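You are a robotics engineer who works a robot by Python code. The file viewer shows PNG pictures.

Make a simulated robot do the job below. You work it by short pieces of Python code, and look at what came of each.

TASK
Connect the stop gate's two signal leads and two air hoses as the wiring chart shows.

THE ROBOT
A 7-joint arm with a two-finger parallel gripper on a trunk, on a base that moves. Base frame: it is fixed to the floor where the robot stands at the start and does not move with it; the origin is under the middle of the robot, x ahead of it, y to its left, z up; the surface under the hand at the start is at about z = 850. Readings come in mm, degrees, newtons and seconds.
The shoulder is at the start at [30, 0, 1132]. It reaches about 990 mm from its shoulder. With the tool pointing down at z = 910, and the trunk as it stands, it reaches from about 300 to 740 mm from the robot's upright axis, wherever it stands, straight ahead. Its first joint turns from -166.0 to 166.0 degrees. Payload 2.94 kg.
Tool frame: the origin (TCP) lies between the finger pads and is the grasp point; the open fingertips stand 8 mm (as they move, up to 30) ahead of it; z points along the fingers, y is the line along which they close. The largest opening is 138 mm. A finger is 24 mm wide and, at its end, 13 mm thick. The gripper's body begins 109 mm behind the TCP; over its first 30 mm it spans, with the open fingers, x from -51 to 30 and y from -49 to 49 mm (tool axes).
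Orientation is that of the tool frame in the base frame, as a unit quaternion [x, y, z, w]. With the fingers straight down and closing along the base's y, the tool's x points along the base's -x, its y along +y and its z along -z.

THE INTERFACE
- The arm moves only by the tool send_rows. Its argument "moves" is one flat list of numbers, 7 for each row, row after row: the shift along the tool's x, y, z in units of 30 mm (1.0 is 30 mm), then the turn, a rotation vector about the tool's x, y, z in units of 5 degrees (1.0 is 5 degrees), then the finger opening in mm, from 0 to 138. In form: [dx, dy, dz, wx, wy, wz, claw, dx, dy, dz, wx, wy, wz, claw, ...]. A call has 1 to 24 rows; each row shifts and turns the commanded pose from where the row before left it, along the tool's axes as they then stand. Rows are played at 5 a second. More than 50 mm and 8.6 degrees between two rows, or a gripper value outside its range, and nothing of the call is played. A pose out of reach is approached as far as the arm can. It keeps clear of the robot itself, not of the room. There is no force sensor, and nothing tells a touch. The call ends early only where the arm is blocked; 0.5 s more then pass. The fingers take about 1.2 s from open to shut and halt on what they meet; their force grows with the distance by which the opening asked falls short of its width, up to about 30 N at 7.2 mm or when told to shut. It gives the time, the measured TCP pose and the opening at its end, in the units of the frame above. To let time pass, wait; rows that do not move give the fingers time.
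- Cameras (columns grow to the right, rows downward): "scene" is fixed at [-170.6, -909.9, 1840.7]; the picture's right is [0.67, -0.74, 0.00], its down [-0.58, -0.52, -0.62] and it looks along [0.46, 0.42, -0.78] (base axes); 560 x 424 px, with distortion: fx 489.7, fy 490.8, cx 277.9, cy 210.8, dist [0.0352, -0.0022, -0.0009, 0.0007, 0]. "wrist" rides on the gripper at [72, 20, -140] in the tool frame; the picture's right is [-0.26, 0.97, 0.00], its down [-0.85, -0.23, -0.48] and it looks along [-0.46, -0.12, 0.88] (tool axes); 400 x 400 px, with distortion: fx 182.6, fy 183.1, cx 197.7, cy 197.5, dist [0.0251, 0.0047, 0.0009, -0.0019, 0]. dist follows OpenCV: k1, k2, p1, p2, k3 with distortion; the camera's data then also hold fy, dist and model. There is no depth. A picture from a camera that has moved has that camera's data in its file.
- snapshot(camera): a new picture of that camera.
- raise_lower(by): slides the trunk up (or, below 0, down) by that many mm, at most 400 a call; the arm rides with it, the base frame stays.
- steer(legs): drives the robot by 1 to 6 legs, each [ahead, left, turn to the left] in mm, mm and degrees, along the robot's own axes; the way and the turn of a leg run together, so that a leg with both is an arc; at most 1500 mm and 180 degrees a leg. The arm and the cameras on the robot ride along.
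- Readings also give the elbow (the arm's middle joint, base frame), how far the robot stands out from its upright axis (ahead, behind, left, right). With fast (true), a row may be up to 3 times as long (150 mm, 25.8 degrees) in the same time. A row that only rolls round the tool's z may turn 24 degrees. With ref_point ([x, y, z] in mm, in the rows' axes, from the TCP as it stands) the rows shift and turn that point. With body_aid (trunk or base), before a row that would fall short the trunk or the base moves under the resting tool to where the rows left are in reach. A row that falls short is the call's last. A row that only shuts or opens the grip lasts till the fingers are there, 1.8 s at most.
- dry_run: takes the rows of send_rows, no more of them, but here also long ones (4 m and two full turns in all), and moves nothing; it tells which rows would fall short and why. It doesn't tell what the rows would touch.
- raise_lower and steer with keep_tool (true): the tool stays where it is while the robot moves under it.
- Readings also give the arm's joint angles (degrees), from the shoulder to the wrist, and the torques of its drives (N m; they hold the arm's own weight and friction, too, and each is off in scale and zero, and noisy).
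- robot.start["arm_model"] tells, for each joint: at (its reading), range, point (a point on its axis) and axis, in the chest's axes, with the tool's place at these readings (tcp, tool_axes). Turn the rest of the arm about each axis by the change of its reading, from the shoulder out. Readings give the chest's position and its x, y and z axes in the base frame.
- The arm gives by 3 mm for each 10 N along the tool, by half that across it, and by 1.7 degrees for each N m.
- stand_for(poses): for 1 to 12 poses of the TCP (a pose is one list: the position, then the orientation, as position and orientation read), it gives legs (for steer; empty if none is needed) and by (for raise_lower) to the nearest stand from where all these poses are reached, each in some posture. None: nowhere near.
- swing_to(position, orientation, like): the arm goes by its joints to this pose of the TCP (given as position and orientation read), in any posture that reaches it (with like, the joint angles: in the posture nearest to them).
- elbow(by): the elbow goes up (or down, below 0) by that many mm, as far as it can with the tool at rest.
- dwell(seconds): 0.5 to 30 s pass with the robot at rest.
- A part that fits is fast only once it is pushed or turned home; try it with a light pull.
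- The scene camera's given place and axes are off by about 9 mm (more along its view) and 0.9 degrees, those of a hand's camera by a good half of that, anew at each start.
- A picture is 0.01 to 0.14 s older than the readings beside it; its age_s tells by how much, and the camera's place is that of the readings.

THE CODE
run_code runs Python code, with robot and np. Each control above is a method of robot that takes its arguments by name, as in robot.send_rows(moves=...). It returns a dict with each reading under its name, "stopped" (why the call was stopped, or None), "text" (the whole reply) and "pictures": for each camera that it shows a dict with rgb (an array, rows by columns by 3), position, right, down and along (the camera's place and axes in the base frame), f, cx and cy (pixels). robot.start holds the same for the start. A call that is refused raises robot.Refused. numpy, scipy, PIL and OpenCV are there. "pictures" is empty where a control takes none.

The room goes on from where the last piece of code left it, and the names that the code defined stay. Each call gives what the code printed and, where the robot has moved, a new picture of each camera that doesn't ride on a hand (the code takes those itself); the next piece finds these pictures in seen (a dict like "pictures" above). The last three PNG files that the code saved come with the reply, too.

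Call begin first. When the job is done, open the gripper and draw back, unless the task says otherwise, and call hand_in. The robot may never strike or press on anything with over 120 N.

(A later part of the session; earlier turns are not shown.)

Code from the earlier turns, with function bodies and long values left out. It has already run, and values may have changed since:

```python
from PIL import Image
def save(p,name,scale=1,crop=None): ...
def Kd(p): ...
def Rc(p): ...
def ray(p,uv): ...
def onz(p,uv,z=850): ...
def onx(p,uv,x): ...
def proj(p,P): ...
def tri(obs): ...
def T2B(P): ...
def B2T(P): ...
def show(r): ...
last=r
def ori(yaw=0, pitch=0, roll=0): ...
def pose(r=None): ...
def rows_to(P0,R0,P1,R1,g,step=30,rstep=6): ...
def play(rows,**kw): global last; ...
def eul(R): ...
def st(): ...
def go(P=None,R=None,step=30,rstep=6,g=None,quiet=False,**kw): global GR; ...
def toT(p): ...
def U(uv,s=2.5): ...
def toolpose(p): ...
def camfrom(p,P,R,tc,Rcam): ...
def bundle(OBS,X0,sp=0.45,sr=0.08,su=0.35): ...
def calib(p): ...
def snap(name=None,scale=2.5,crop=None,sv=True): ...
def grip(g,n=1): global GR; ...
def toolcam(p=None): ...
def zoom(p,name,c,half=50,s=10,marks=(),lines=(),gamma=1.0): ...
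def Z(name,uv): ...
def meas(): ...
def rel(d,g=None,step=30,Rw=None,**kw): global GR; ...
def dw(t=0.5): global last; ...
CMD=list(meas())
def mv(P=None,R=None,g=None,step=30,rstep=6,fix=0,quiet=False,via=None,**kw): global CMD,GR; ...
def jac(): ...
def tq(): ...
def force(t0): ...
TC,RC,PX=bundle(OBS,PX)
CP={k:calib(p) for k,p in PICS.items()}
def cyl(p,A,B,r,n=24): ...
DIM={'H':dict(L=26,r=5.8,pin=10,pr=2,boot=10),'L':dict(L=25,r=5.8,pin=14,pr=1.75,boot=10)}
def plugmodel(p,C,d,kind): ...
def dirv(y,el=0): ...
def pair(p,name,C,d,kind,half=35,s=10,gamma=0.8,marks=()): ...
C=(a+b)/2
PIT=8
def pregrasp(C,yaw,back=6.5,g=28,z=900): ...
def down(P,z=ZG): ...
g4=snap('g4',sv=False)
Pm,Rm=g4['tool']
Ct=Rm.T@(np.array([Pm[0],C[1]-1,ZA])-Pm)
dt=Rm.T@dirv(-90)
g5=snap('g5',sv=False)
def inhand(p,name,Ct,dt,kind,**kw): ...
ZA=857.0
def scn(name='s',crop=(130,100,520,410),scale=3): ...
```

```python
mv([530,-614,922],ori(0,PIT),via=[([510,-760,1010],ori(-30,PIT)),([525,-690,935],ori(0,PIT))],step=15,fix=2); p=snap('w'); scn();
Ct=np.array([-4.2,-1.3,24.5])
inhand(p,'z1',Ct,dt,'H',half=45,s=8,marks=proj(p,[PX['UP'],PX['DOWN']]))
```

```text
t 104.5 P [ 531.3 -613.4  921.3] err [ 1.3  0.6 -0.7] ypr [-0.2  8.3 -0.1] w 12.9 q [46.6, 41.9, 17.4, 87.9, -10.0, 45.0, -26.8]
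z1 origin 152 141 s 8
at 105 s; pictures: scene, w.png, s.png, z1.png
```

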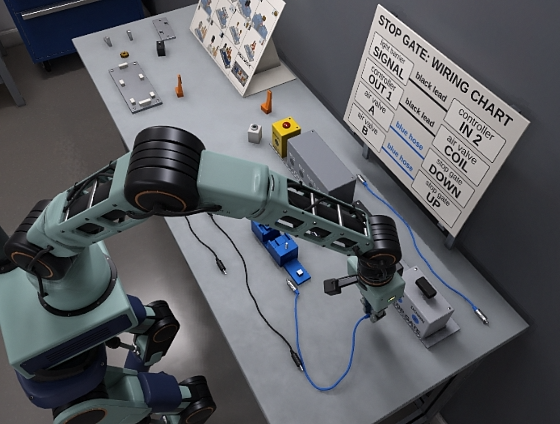

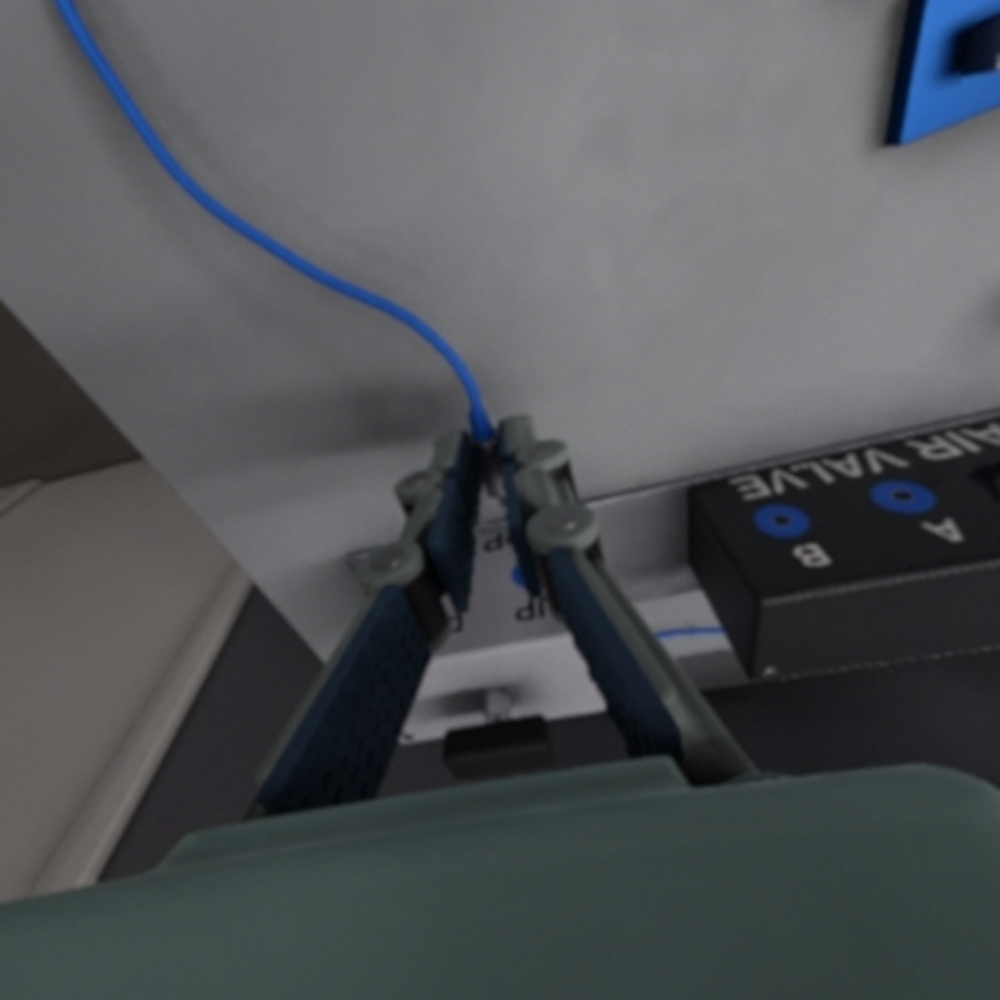

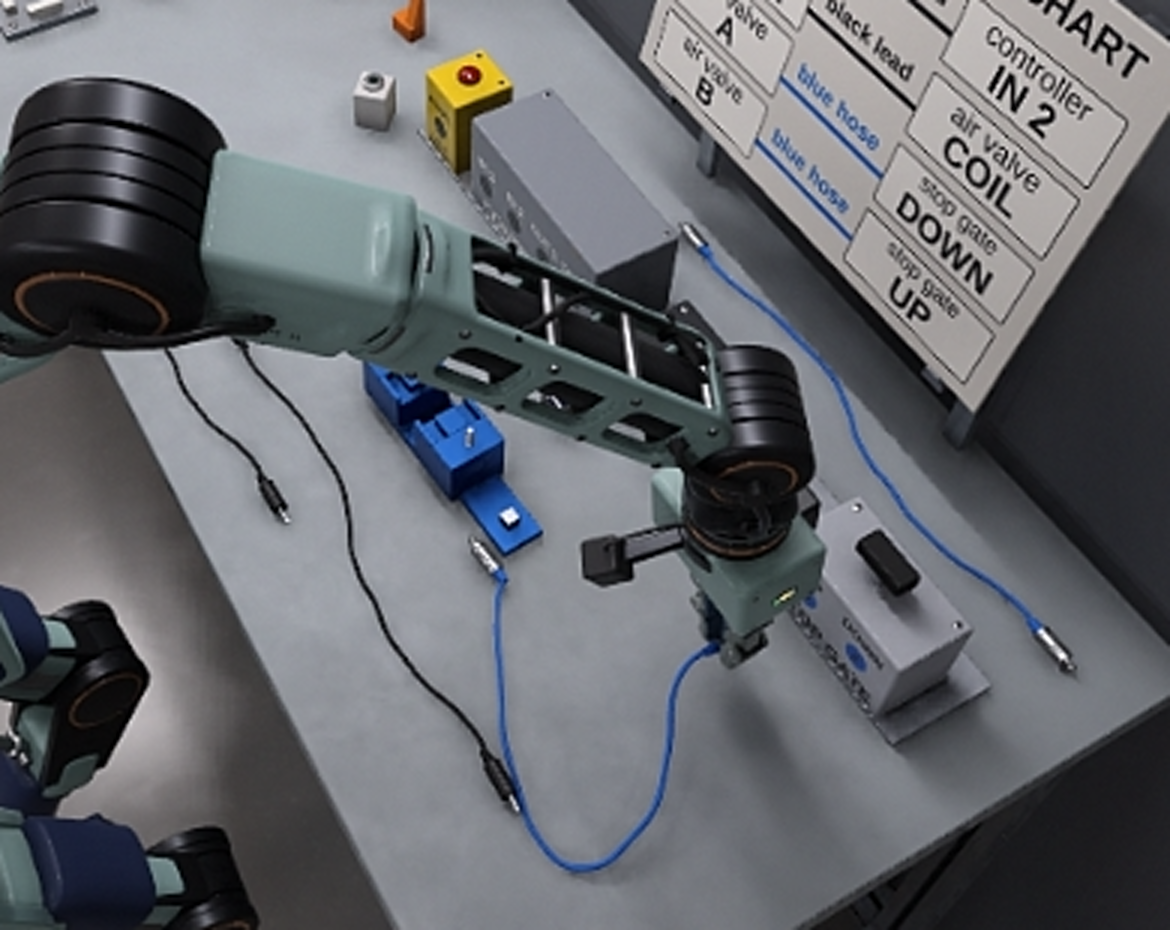

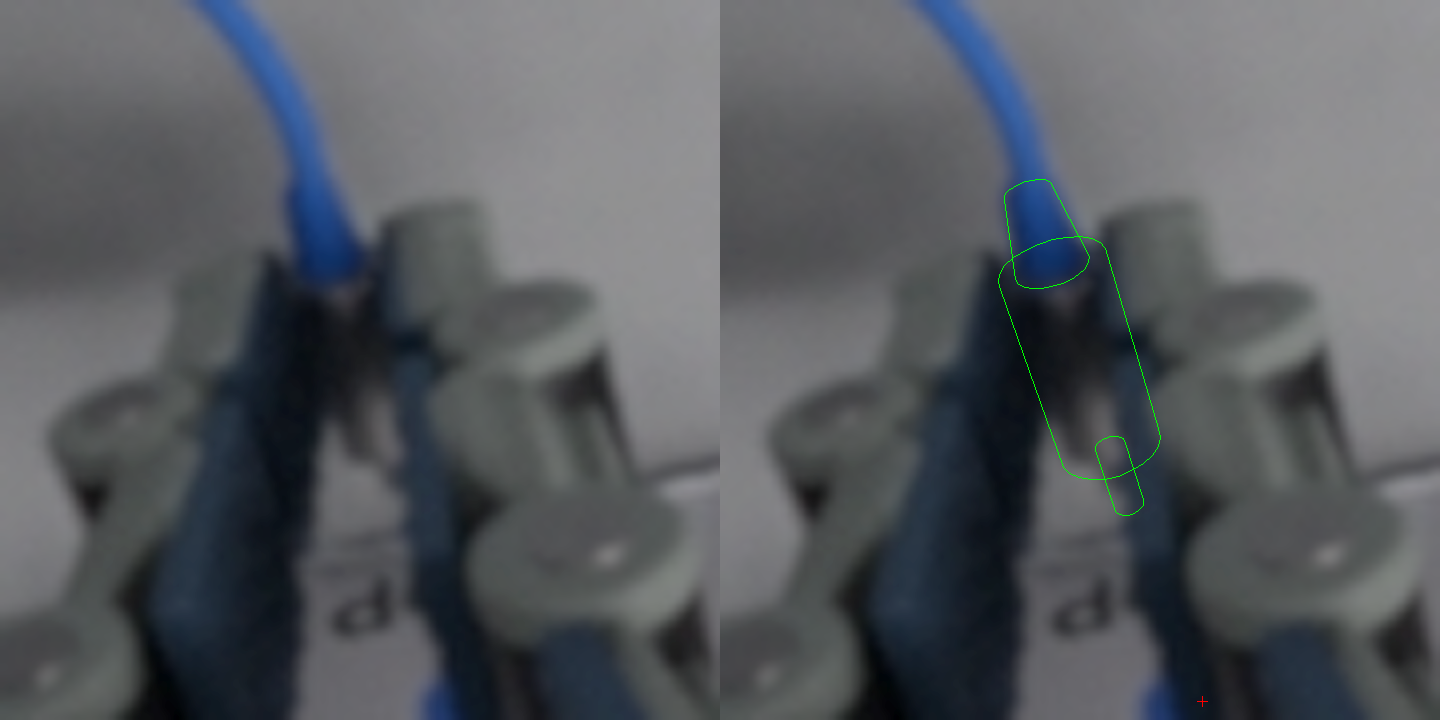

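```python
PY={n:PX[n][1] for n in ['SIG','IN1','IN2','OUT1','OUT2','COIL','A','B','UP','DOWN']}
cf=np.polyfit(list(PY.values()),[PX[n][0] for n in PY],1); print(cf*[1000,1])
PORT={n:np.array([np.polyval(cf,y),y,895.7]) for n,y in PY.items()}
RI=ori(-0.25,PIT)
def tipT(): m=DIM[KIND]; return Ct+(m['L']/2+m['pin'])*dt
def at(port,depth,dy=0,dz=0): return PORT[port]+[depth,dy,dz]-RI@tipT()
def tipnow(port): P,R=meas(); return P+R@tipT()-PORT[port]
def look(port,name='z1',half=30,s=12,gamma=0.7):
    p=snap('lk',sv=False); P,R=p['tool']; c=proj(p,P+R@(Ct+8*dt))[0]
    ring=proj(p,[PORT[port]+10.5*np.array([0,np.cos(t),np.sin(t)]) for t in np.linspace(0,2*np.pi,30)])
    a=zoom(p,name,c,half,s,gamma=gamma); b=zoom(p,None,c,half,s,lines=plugmodel(p,P+R@Ct,R@dt,KIND)+[ring],gamma=gamma,marks=proj(p,PORT[port]))
    Image.fromarray(np.hstack([a,b])).save(name+'.png'); print('tip-port',P+R@tipT()-PORT[port]); return p
KIND='H'
mv(at('UP',-8),RI,step=10,fix=2); look('UP','z1')
mv(at('UP',-3),RI,step=5,fix=2); look('UP','z2')
p=toT(robot.snapshot(camera='scene')['pictures']['scene']); zoom(p,'z3',(395,305),35,12);
```

```text
[  3.9 606.5]
t 106.9 P [ 564.1 -613.1  919.6] err [-0.9 -0.5  0.3] ypr [-0.2  8.2 -0.1] w 12.9 q [43.4, 46.0, 16.7, 80.4, -10.4, 48.2, -25.2]
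z1 origin 169 162 s 12
tip-port [-8.8 -0.6  0.4]
t 108.4 P [ 570.4 -611.8  918.4] err [ 0.4  0.7 -0.9] ypr [-0.1  7.8  0.2] w 12.9 q [42.8, 47.0, 16.6, 78.6, -10.3, 49.5, -24.9]
z2 origin 169 162 s 12
tip-port [-2.7  0.9 -1. ]
z3 origin 360 270 s 12
at 108 s; pictures: scene, z1.png, z2.png, z3.png
```

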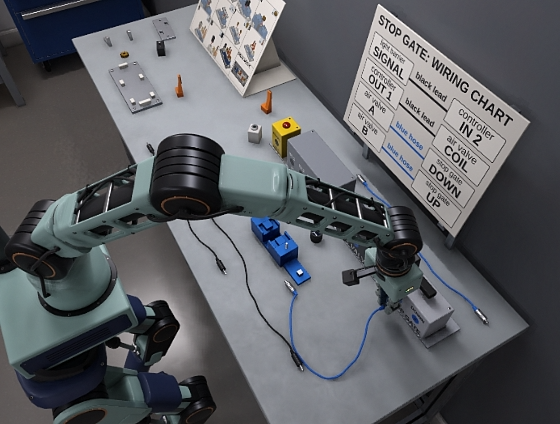

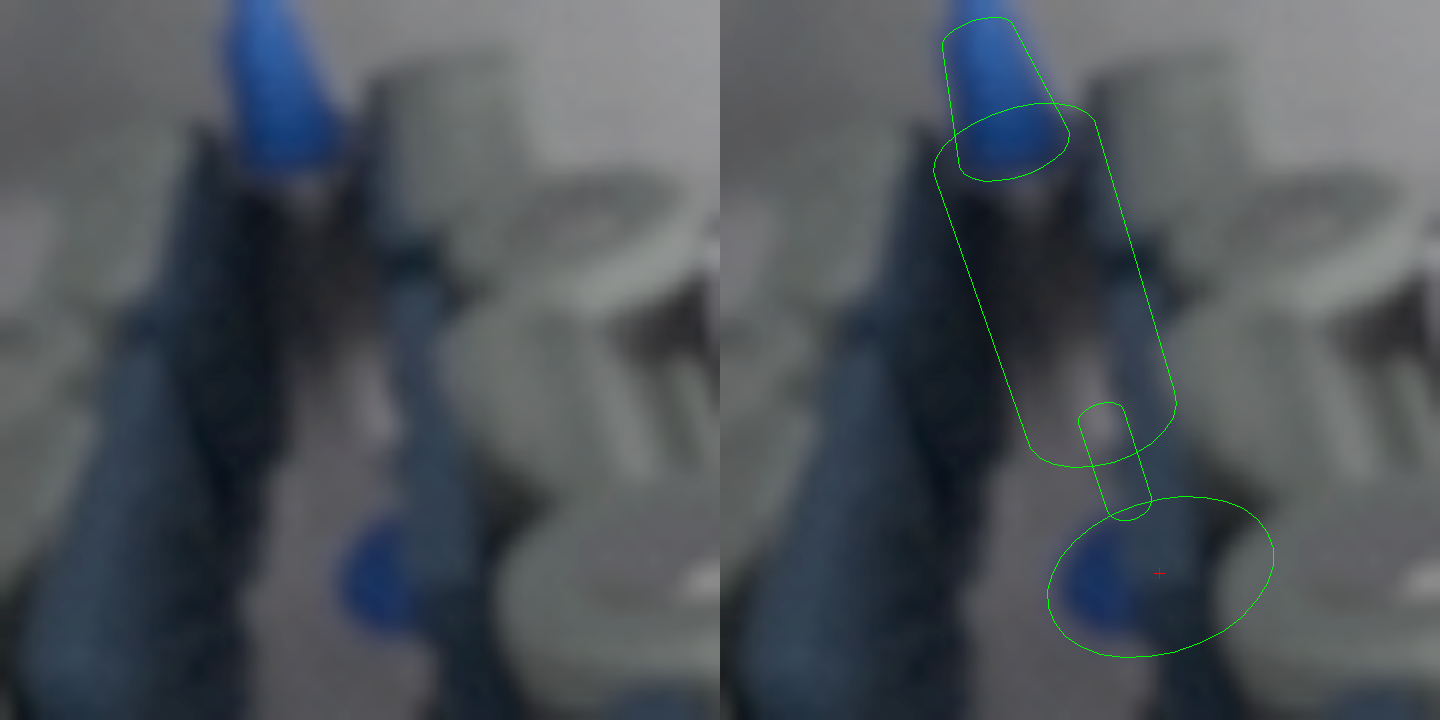

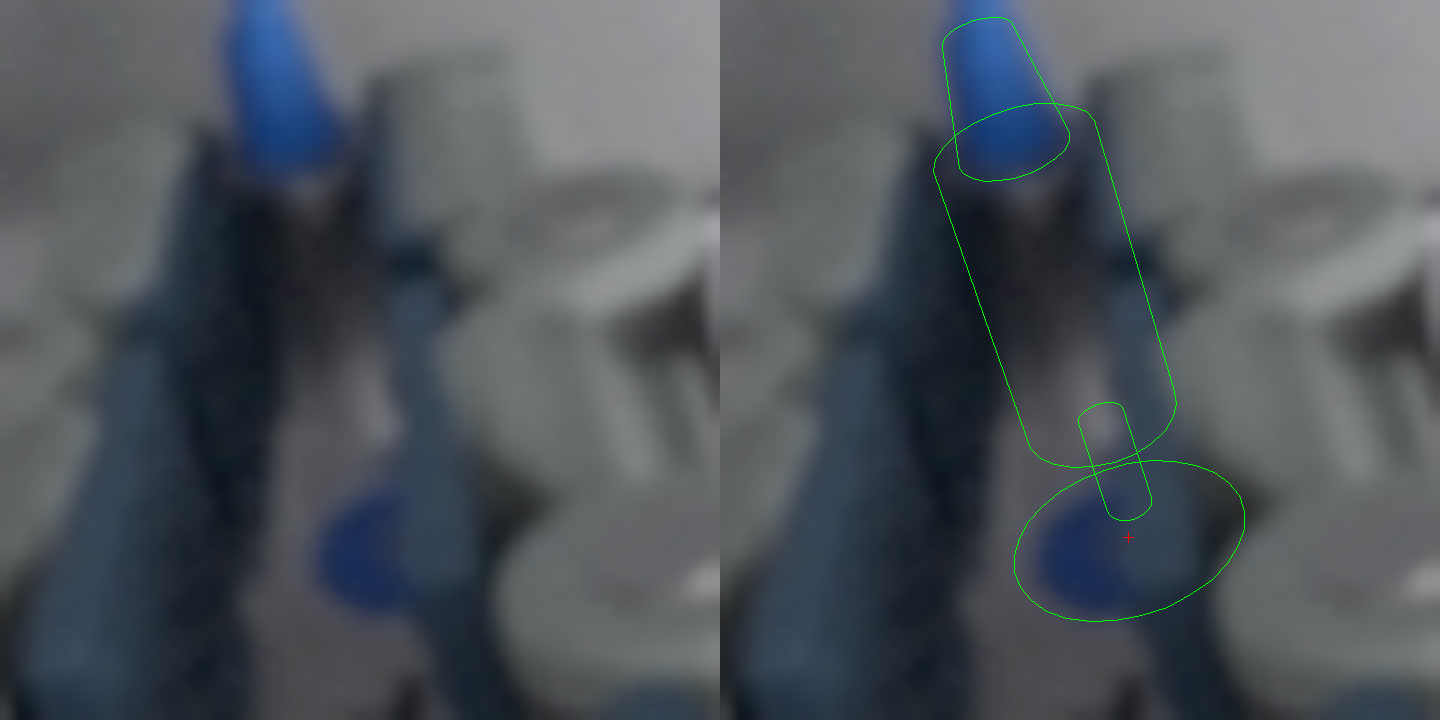

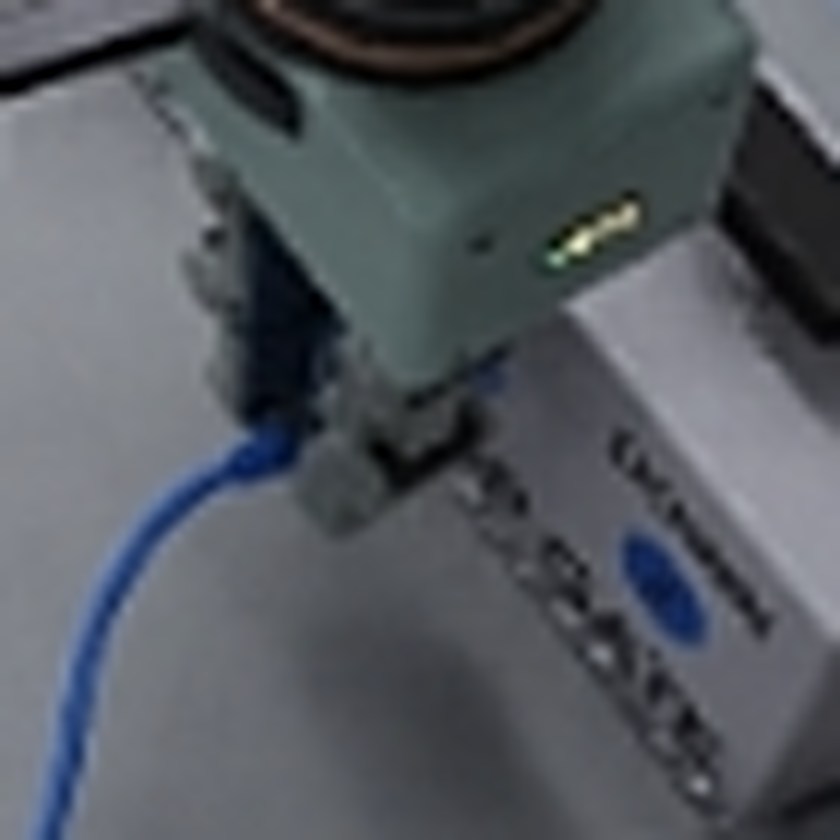

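```python
def push(port,d0,d1,dy=0,dz=0,Fmax=10,lag=5,stepd=1.,t0=None):
    t0=tq() if t0 is None else t0
    for dd in np.arange(d0,d1+1e-6*np.sign(stepd),stepd):
        mv(at(port,dd,dy,dz),RI,quiet=True); F=force(t0); e=tipnow(port)
        print('%.1f'%dd,'tip',e,'F',F,'ypr',eul(pose()[1]),'w',last['gripper_width'])
        if abs(F[0])>Fmax or abs(dd-e[0])>lag: break
    return t0
t0=push('UP',-2,12,dy=-0.5,dz=0.5,Fmax=8); look('UP')
```

```text
-2.0 tip [-1.4 -1.3  0.3] F [ 0.1 -0.4  0.1] ypr [-0.   7.8  0.1] w 12.9
-1.0 tip [-0.8 -1.5  0.3] F [ 0.2 -0.3  0.1] ypr [-0.   7.8  0.1] w 12.9
0.0 tip [ 0.3 -1.5  0.3] F [ 0.2 -0.3 -0.5] ypr [-0.   7.8  0.1] w 12.9
1.0 tip [ 1.9 -1.3 -1.5] F [0.1 0.3 0.2] ypr [-0.   7.8  0.1] w 12.9
2.0 tip [ 2.  -1.8  1. ] F [ 0.1 -0.5 -0.4] ypr [-0.   7.8  0.1] w 12.9
3.0 tip [ 2.3 -1.3  0.7] F [-0.4  0.  -0.2] ypr [-0.   7.8  0.1] w 12.9
4.0 tip [3.5 0.6 0.3] F [-1.8  2.4 -0.9] ypr [-0.1  7.7  0.4] w 12.9
5.0 tip [4.  0.7 0.3] F [-2.8  2.5  0.2] ypr [-0.1  7.7  0.4] w 12.9
6.0 tip [4.7 1.5 0.3] F [-4.1  2.6  0. ] ypr [-0.1  7.6  0.5] w 12.9
7.0 tip [4.9 1.5 0.3] F [-5.4  3.5  1.4] ypr [-0.1  7.6  0.5] w 12.9
8.0 tip [ 5.6 -0.1 -0.3] F [-6.4  3.2  1.1] ypr [-0.1  7.4  0.4] w 12.9
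9.0 tip [ 5.8 -0.1 -0.3] F [-7.3  3.8  1.6] ypr [-0.1  7.4  0.4] w 12.9
10.0 tip [ 6.5  0.2 -0.4] F [-8.4  4.6  1.9] ypr [0.  7.4 0.5] w 12.9
z1 origin 169 162 s 12
tip-port [ 6.5  0.2 -0.4]
at 114 s; pictures: scene, z1.png
```

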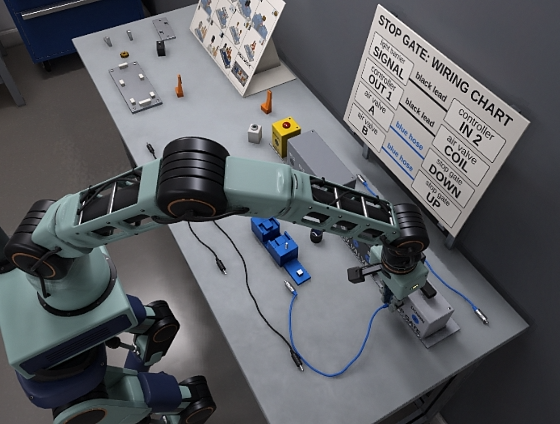

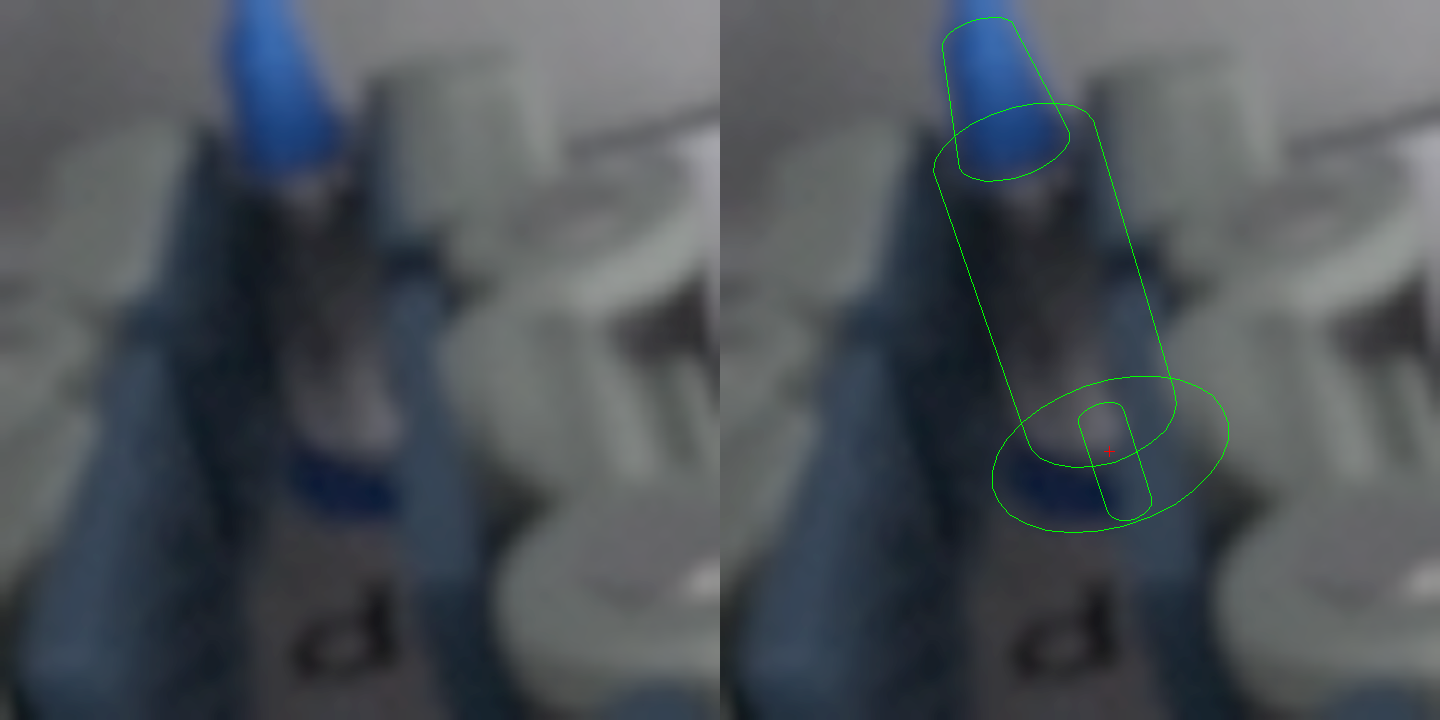

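```python
for dy in (0.5,1.5,2.5):
    print('dy',dy); push('UP',10,10,dy=dy,dz=0.5,t0=t0)
push('UP',11,16,dy=1.5,dz=0.7,t0=t0,Fmax=15,lag=8); look('UP')
```

```text
dy 0.5
10.0 tip [6.6 0.6 0. ] F [-8.2  3.7  3.4] ypr [-0.1  7.4  0.5] w 12.9
dy 1.5
10.0 tip [6.3 0.2 0.5] F [-6.6  1.3  0.6] ypr [-0.2  7.4  0.3] w 12.9
dy 2.5
10.0 tip [6.2 0.2 0.5] F [-7.7 -0.   1.1] ypr [-0.3  7.3  0.3] w 12.9
11.0 tip [6.2 0.2 0.2] F [-9.1  0.4  0.8] ypr [-0.2  7.2  0.1] w 12.9
12.0 tip [6.4 0.1 0.3] F [-10.6   0.9   1.5] ypr [-0.2  7.2  0.2] w 12.9
13.0 tip [7.5 0.5 0.7] F [-12.1   2.1   1.1] ypr [-0.3  6.8  0.1] w 12.9
14.0 tip [ 9.8  0.4 -0.6] F [-9.6  1.7  1. ] ypr [-0.   7.1  0.1] w 12.9
15.0 tip [11.1  0.2 -0.4] F [-9.6  1.5  0.4] ypr [-0.2  7.1  0.1] w 12.9
16.0 tip [11.4  0.2 -0.5] F [-10.8   2.1   0.5] ypr [-0.2  7.1  0.1] w 12.9
z1 origin 169 162 s 12
tip-port [11.4  0.2 -0.5]
at 117 s; pictures: scene, z1.png
```

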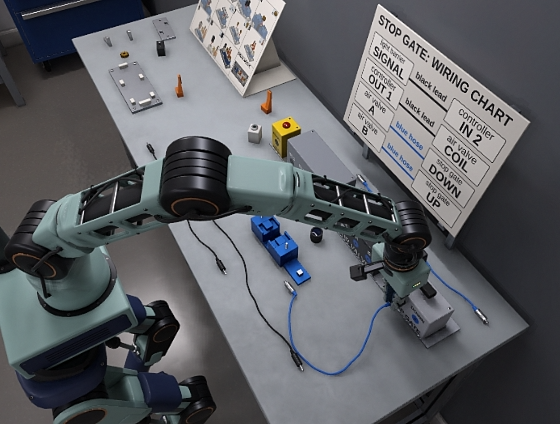

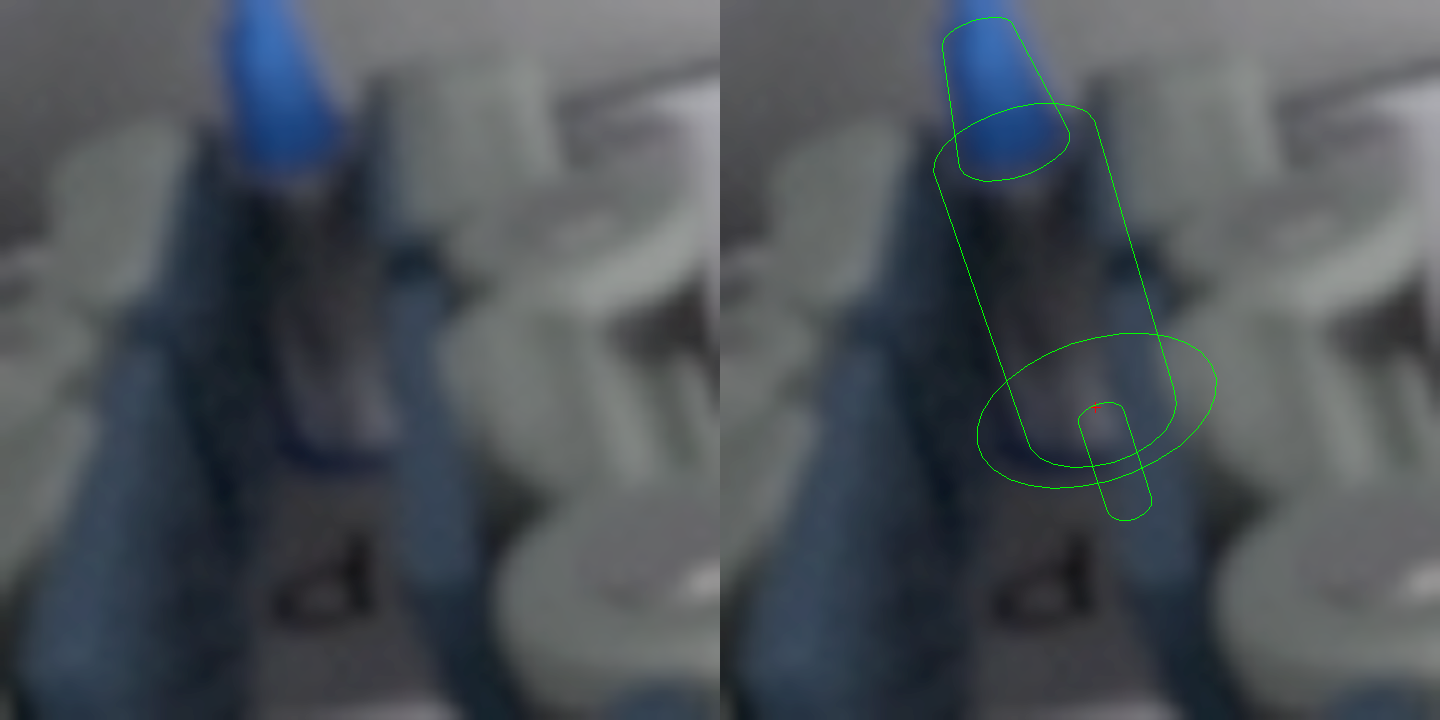

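```python
push('UP',17,24,dy=1.5,dz=0.7,t0=t0,Fmax=18,lag=11); look('UP','z1')
push('UP',14,6,dy=0.7,dz=0.3,t0=t0,Fmax=100,lag=6,stepd=-2); look('UP','z2')
```

```text
17.0 tip [10.9  0.6  0.1] F [-12.5   3.1   1. ] ypr [-0.2  6.8  0.2] w 12.9
18.0 tip [10.9  0.6  0.1] F [-12.9   2.1   0.5] ypr [-0.2  6.8  0.2] w 12.9
19.0 tip [11.1  0.6 -0.2] F [-12.9   0.7  -1.8] ypr [-0.2  6.8  0.2] w 12.9
20.0 tip [11.1  0.6 -0.4] F [-15.4   1.4   0.9] ypr [-0.3  6.7  0.1] w 12.9
21.0 tip [11.4  0.4 -0.1] F [-17.7   2.8   1.7] ypr [-0.3  6.7  0.3] w 12.9
22.0 tip [10.9  0.4 -0.6] F [-18.2   2.1  -0. ] ypr [-0.1  6.4  0.1] w 12.9
z1 origin 169 162 s 12
tip-port [10.9  0.4 -0.6]
14.0 tip [12.1  0.4 -0.2] F [-5.   1.4 -2.2] ypr [-0.2  7.2  0.1] w 12.9
12.0 tip [11.7 -0.2 -0.2] F [-2.4  0.8 -1. ] ypr [-0.3  7.4 -0. ] w 12.9
10.0 tip [12.2 -0.1 -0.6] F [ 2.9 -0.  -3. ] ypr [-0.1  7.7 -0.1] w 12.9
8.0 tip [11.9  0.3  0.4] F [ 5.5  0.3 -5.3] ypr [-0.2  7.9  0.1] w 12.9
6.0 tip [11.9 -0.  -0.5] F [ 9.5  0.2 -6.3] ypr [-0.2  8.1 -0. ] w 12.9
z2 origin 169 162 s 12
tip-port [11.9 -0.  -0.5]
at 122 s; pictures: scene, z1.png, z2.png
```

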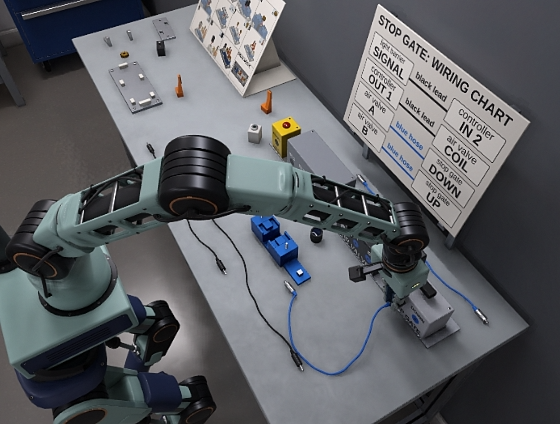

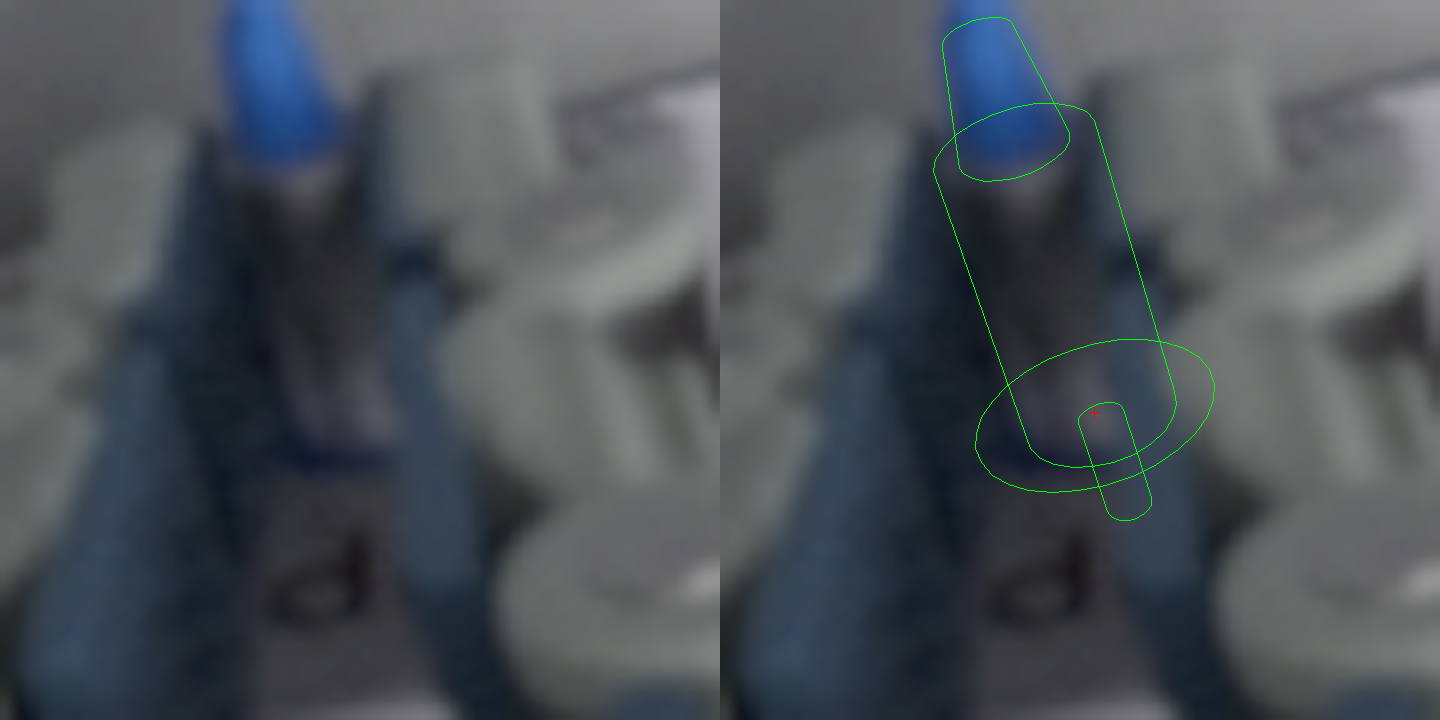

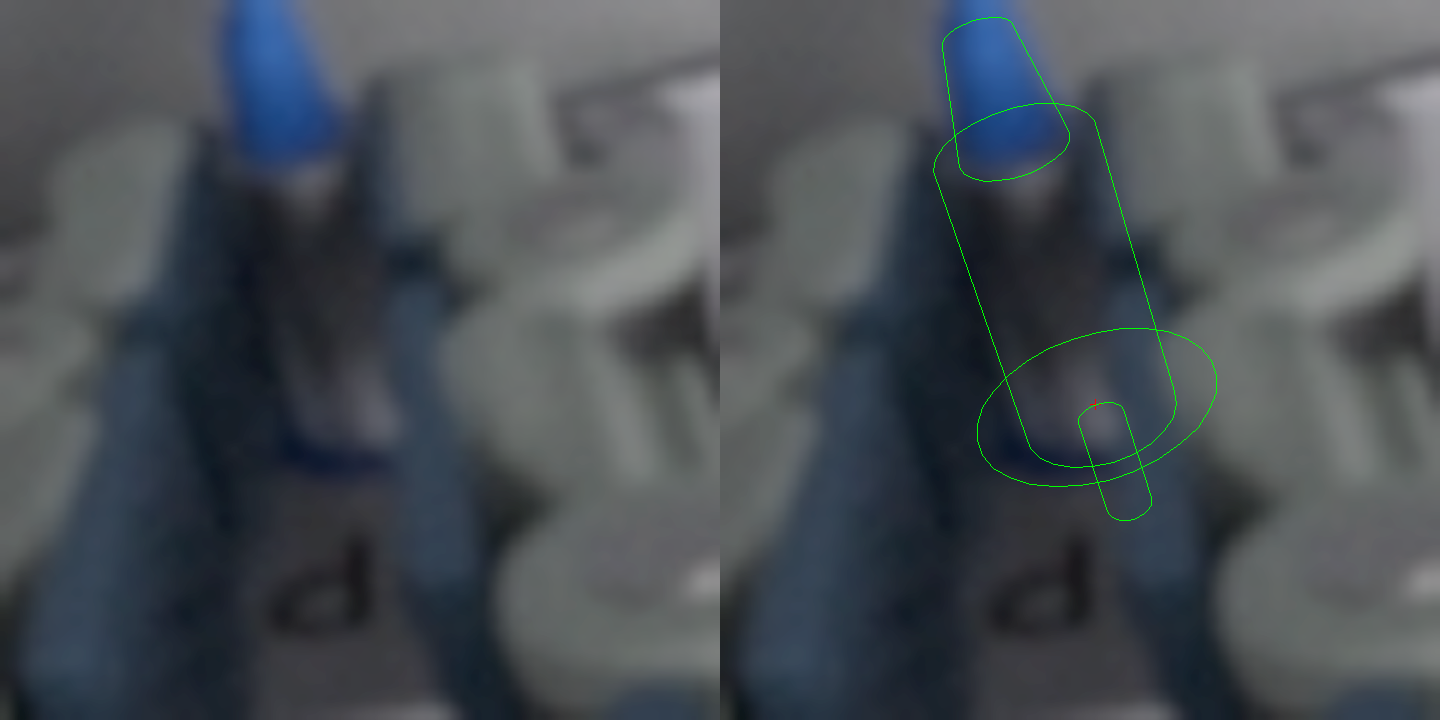

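```python
def release(port,depth,dy=0.5,dz=0,g=26):
    mv(at(port,depth,dy,dz),RI,step=3,quiet=True); grip(g,2)
    mv(CMD[0]+[-2,0,22],step=8,quiet=True); mv(CMD[0]+[-20,0,50],step=20,quiet=True)
release('UP',12)
mv([540,-600,965],ori(0,20),g=100); snap('w1')
mv([430,-480,930],ori(70,PIT),g=60,via=[([470,-540,990],ori(40,PIT))],fix=1); snap('g1')
```

```text
t 126.8 P [ 540.6 -602.9  963.6] err [ 0.6 -2.9 -1.4] ypr [-0.3 19.7  0.2] w 99.7 q [53.1, 34.5, 22.5, 96.9, -2.2, 34.5, -33.6]
t 130.1 P [ 430.6 -481.6  929.9] err [ 0.6 -1.6 -0.1] ypr [69.8  7.9  0.3] w 59.6 q [61.2, 31.4, 39.1, 113.2, -16.6, 43.7, -83.3]
at 130 s; pictures: scene, w1.png, g1.png
```

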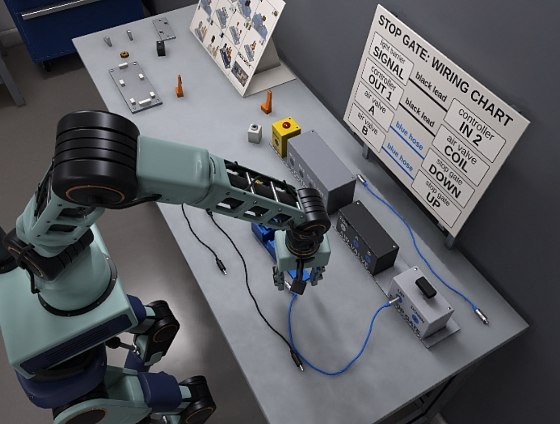

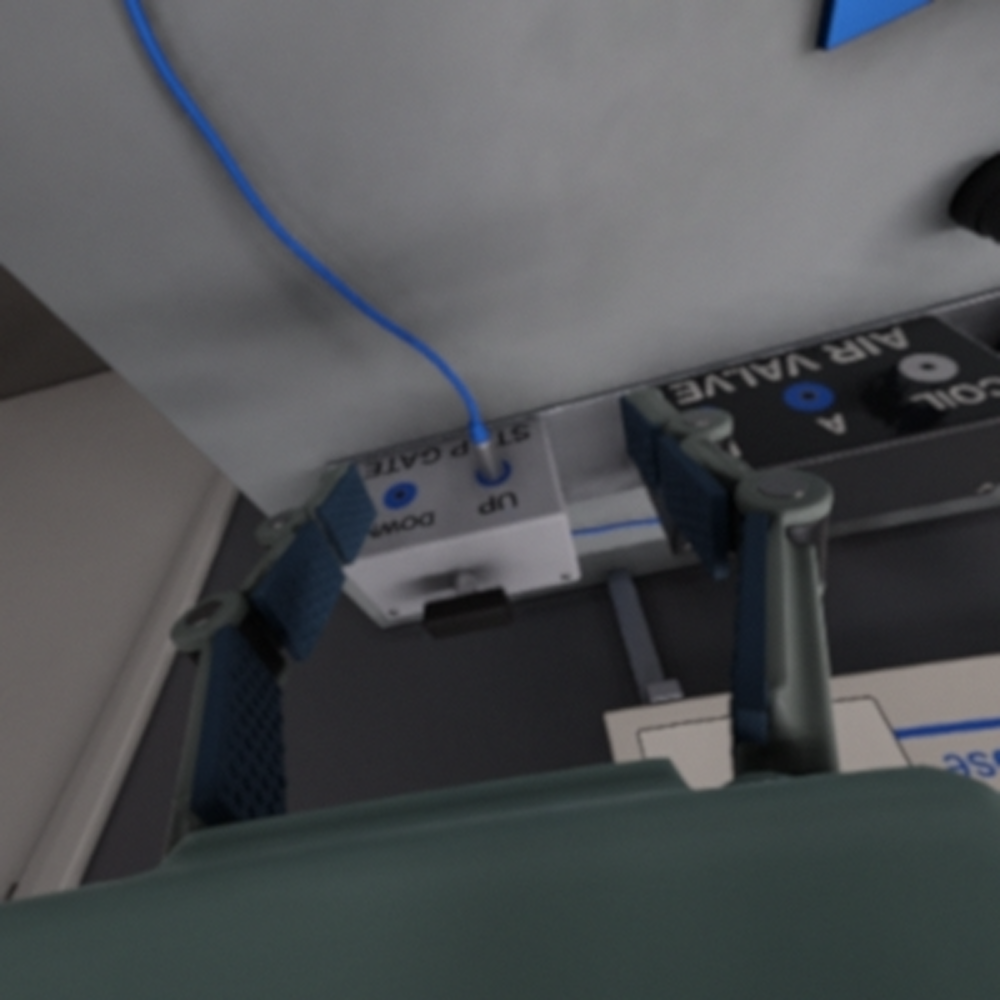

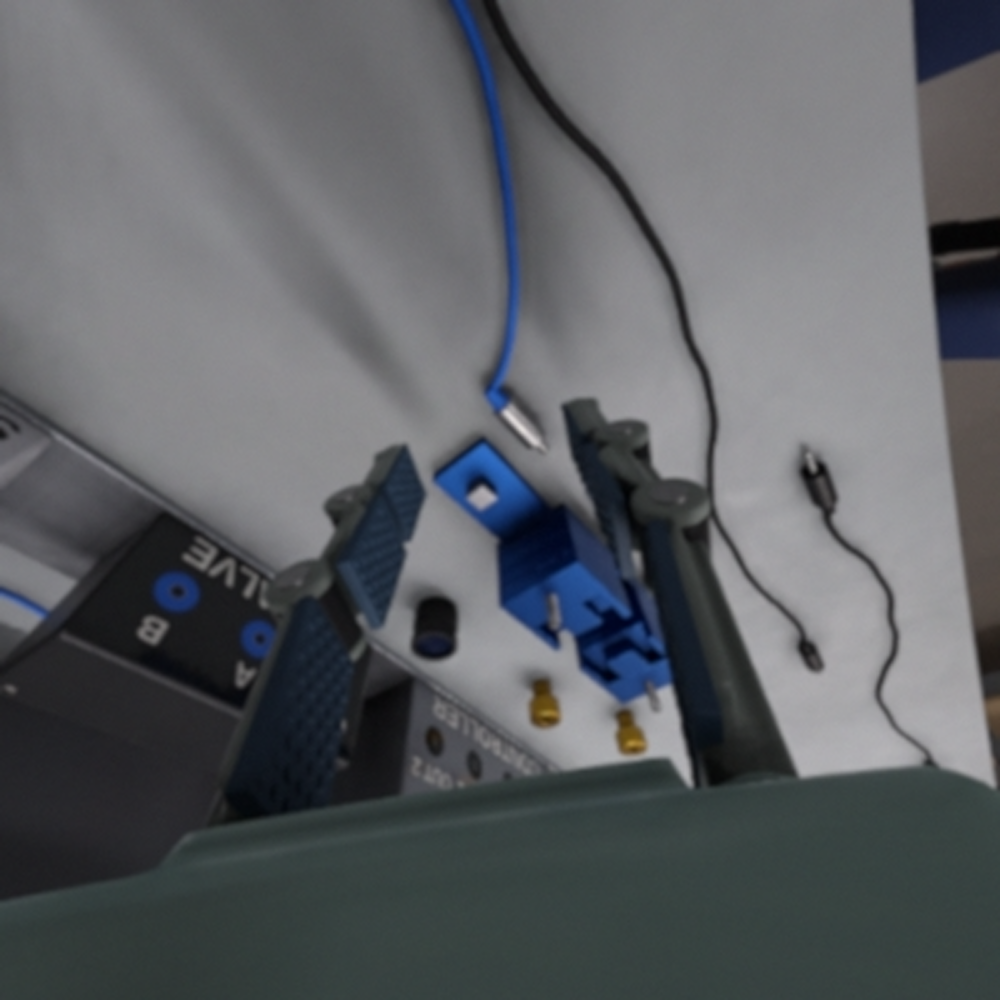

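```python
mv([425,-440,945],ori(95,0),g=80); snap('g2',sv=False)
mv([400,-470,905],ori(0,15),g=138,via=[([400,-480,950],ori(40,10))]); snap('g3',sv=False)
Cg=onz(CP['g1'],U((520,425)),ZA); print(Cg)
for k in('g1','g2','g3'): zoom(CP[k],'z'+k[1],proj(CP[k],Cg)[0],40,10)
```

```text
t 131.5 P [ 425.9 -440.   945.6] err [0.9 0.  0.6] ypr [94.8 -0.1  0.2] w 79.7 q [55.4, 26.7, 42.6, 117.3, -25.6, 45.5, -91.8]
t 135.5 P [ 400.8 -471.6  905.1] err [ 0.8 -1.6  0.1] ypr [-0.4 14.8 -0. ] w 137.9 q [50.0, 20.1, 21.9, 133.1, -0.6, 15.1, -28.7]
[ 427.4 -458.8  857. ]
z1 origin 168 130 s 10
z2 origin 153 106 s 10
z3 origin 171 139 s 10
at 135 s; pictures: scene, z1.png, z2.png, z3.png
```

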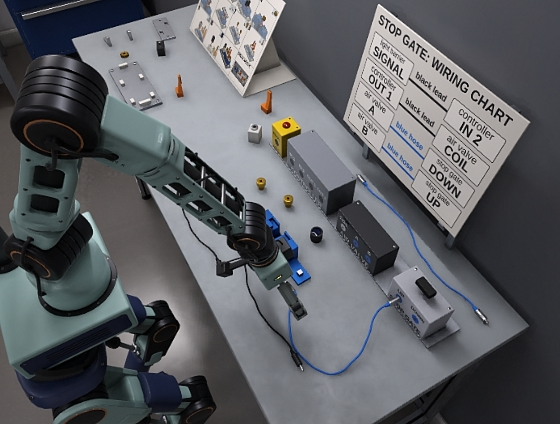

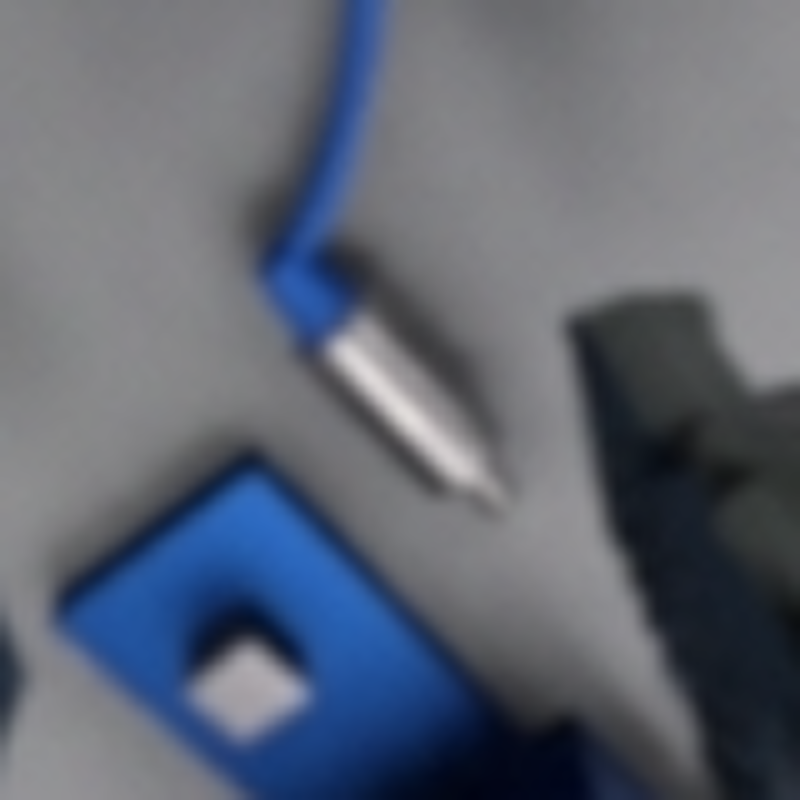

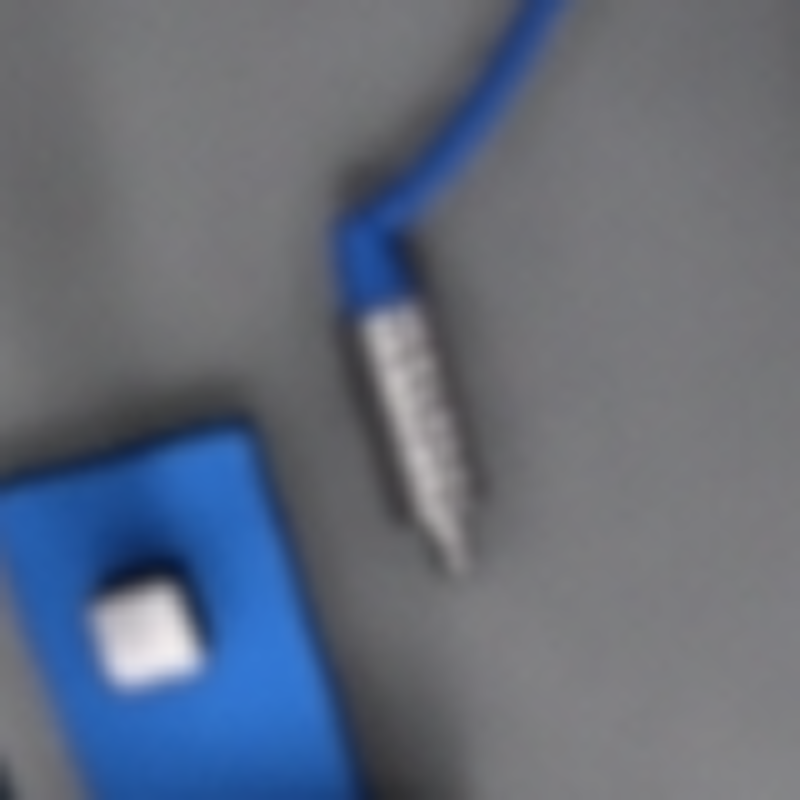

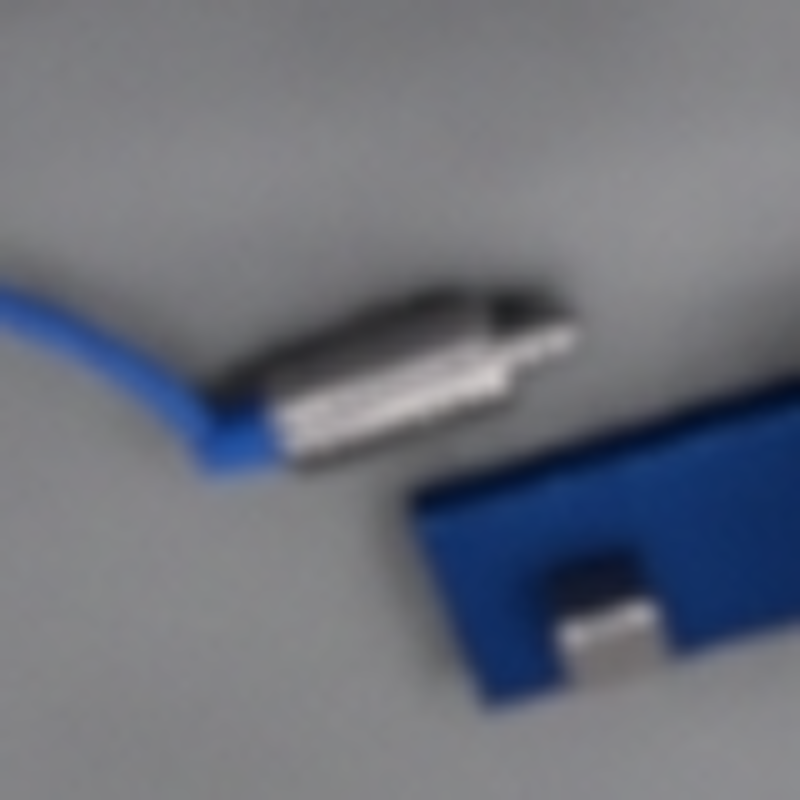

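```python
def T3(*o):
    X,e=tri([(CP['g'+z[1]],Z(z,uv)) for z,uv in o]); print(X,np.array(e)); return X
tip=T3(('z1',(500,510)),('z2',(460,575)),('z3',(580,330)))
fr=T3(('z1',(462,468)),('z2',(440,505)),('z3',(497,345)))
bk=T3(('z1',(330,320)),('z2',(380,305)),('z3',(275,422)))
bt=T3(('z1',(287,262)),('z2',(365,222)),('z3',(200,440)))
pc=T3(('z1',(252,465)),('z2',(250,430)),('z3',(415,520)))
print(onz(CP['g2'],Z('z2',(360,790)),pc[2]))
for k,z,uvs in [('g2','z2',[(380,305),(440,505),(460,575)])]:
    for uv in uvs: print(onz(CP[k],Z(z,uv),ZA))
```

```text
[ 425.  -437.7  856.1] [0.9 1.2 1. ]
[ 425.6 -446.5  855.3] [1.3 0.7 1.8]
[ 427.9 -472.6  855.7] [0.7 1.6 1.9]
[ 427.8 -481.7  855.6] [0.7 1.3 1.8]
[ 447.3 -460.9  855.2] [1.  1.8 1.1]
[ 443.5 -408.7  855.2]
[ 428.1 -471.1  857. ]
[ 425.5 -446.2  857. ]
[ 424.6 -436.9  857. ]
at 135 s; pictures: none, as the robot has not moved
```

```python
yaw=95; C=np.array([426.7,-459,ZA]); d=dirv(yaw); nrm=dirv(yaw-90)
P=C-8*d-9*nrm; P[2]=925
mv(P,ori(yaw,PIT),g=40,via=[([400,-480,950],ori(40,10))],fix=2)
t0=tq(); down(P,886); print(force(t0))
snap('g1',sv=False)
mv(CMD[0]-18*nrm,step=4); print(force(t0)); snap('g2',sv=False)
mv(CMD[0]+5*nrm+[0,0,20],step=8); snap('g3',sv=False)
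Image.fromarray(np.hstack([zoom(CP[k],None,(200,185),45,6) for k in('g1','g2','g3')])).save('z1.png')
```

```text
t 140.2 P [ 418.6 -467.2  924.4] err [ 0.1  0.5 -0.6] ypr [95.   7.9  0.1] w 40.0 q [64.7, 34.1, 45.6, 113.8, -23.0, 47.3, -101.5]
t 143.2 P [ 418.5 -468.5  886.6] err [ 0.1 -0.8  0.6] ypr [95.2  7.9 -0.2] w 40.4 q [61.9, 38.3, 41.9, 114.5, -26.5, 42.4, -99.7]
[ 0.5 -0.2  3.4]
t 144.6 P [ 401.3 -469.7  885.5] err [ 0.8 -0.4 -0.5] ypr [95.1  7.9  0. ] w 40.0 q [63.8, 36.8, 42.1, 117.6, -26.4, 40.9, -100.4]
[ 0.4 -0.6 -0.6]
t 145.8 P [ 405.9 -470.1  904.7] err [ 0.4 -1.2 -1.3] ypr [94.7  7.9 -0.1] w 40.0 q [64.8, 34.9, 43.8, 116.4, -24.3, 43.7, -101.2]
at 146 s; pictures: scene, z1.png
```

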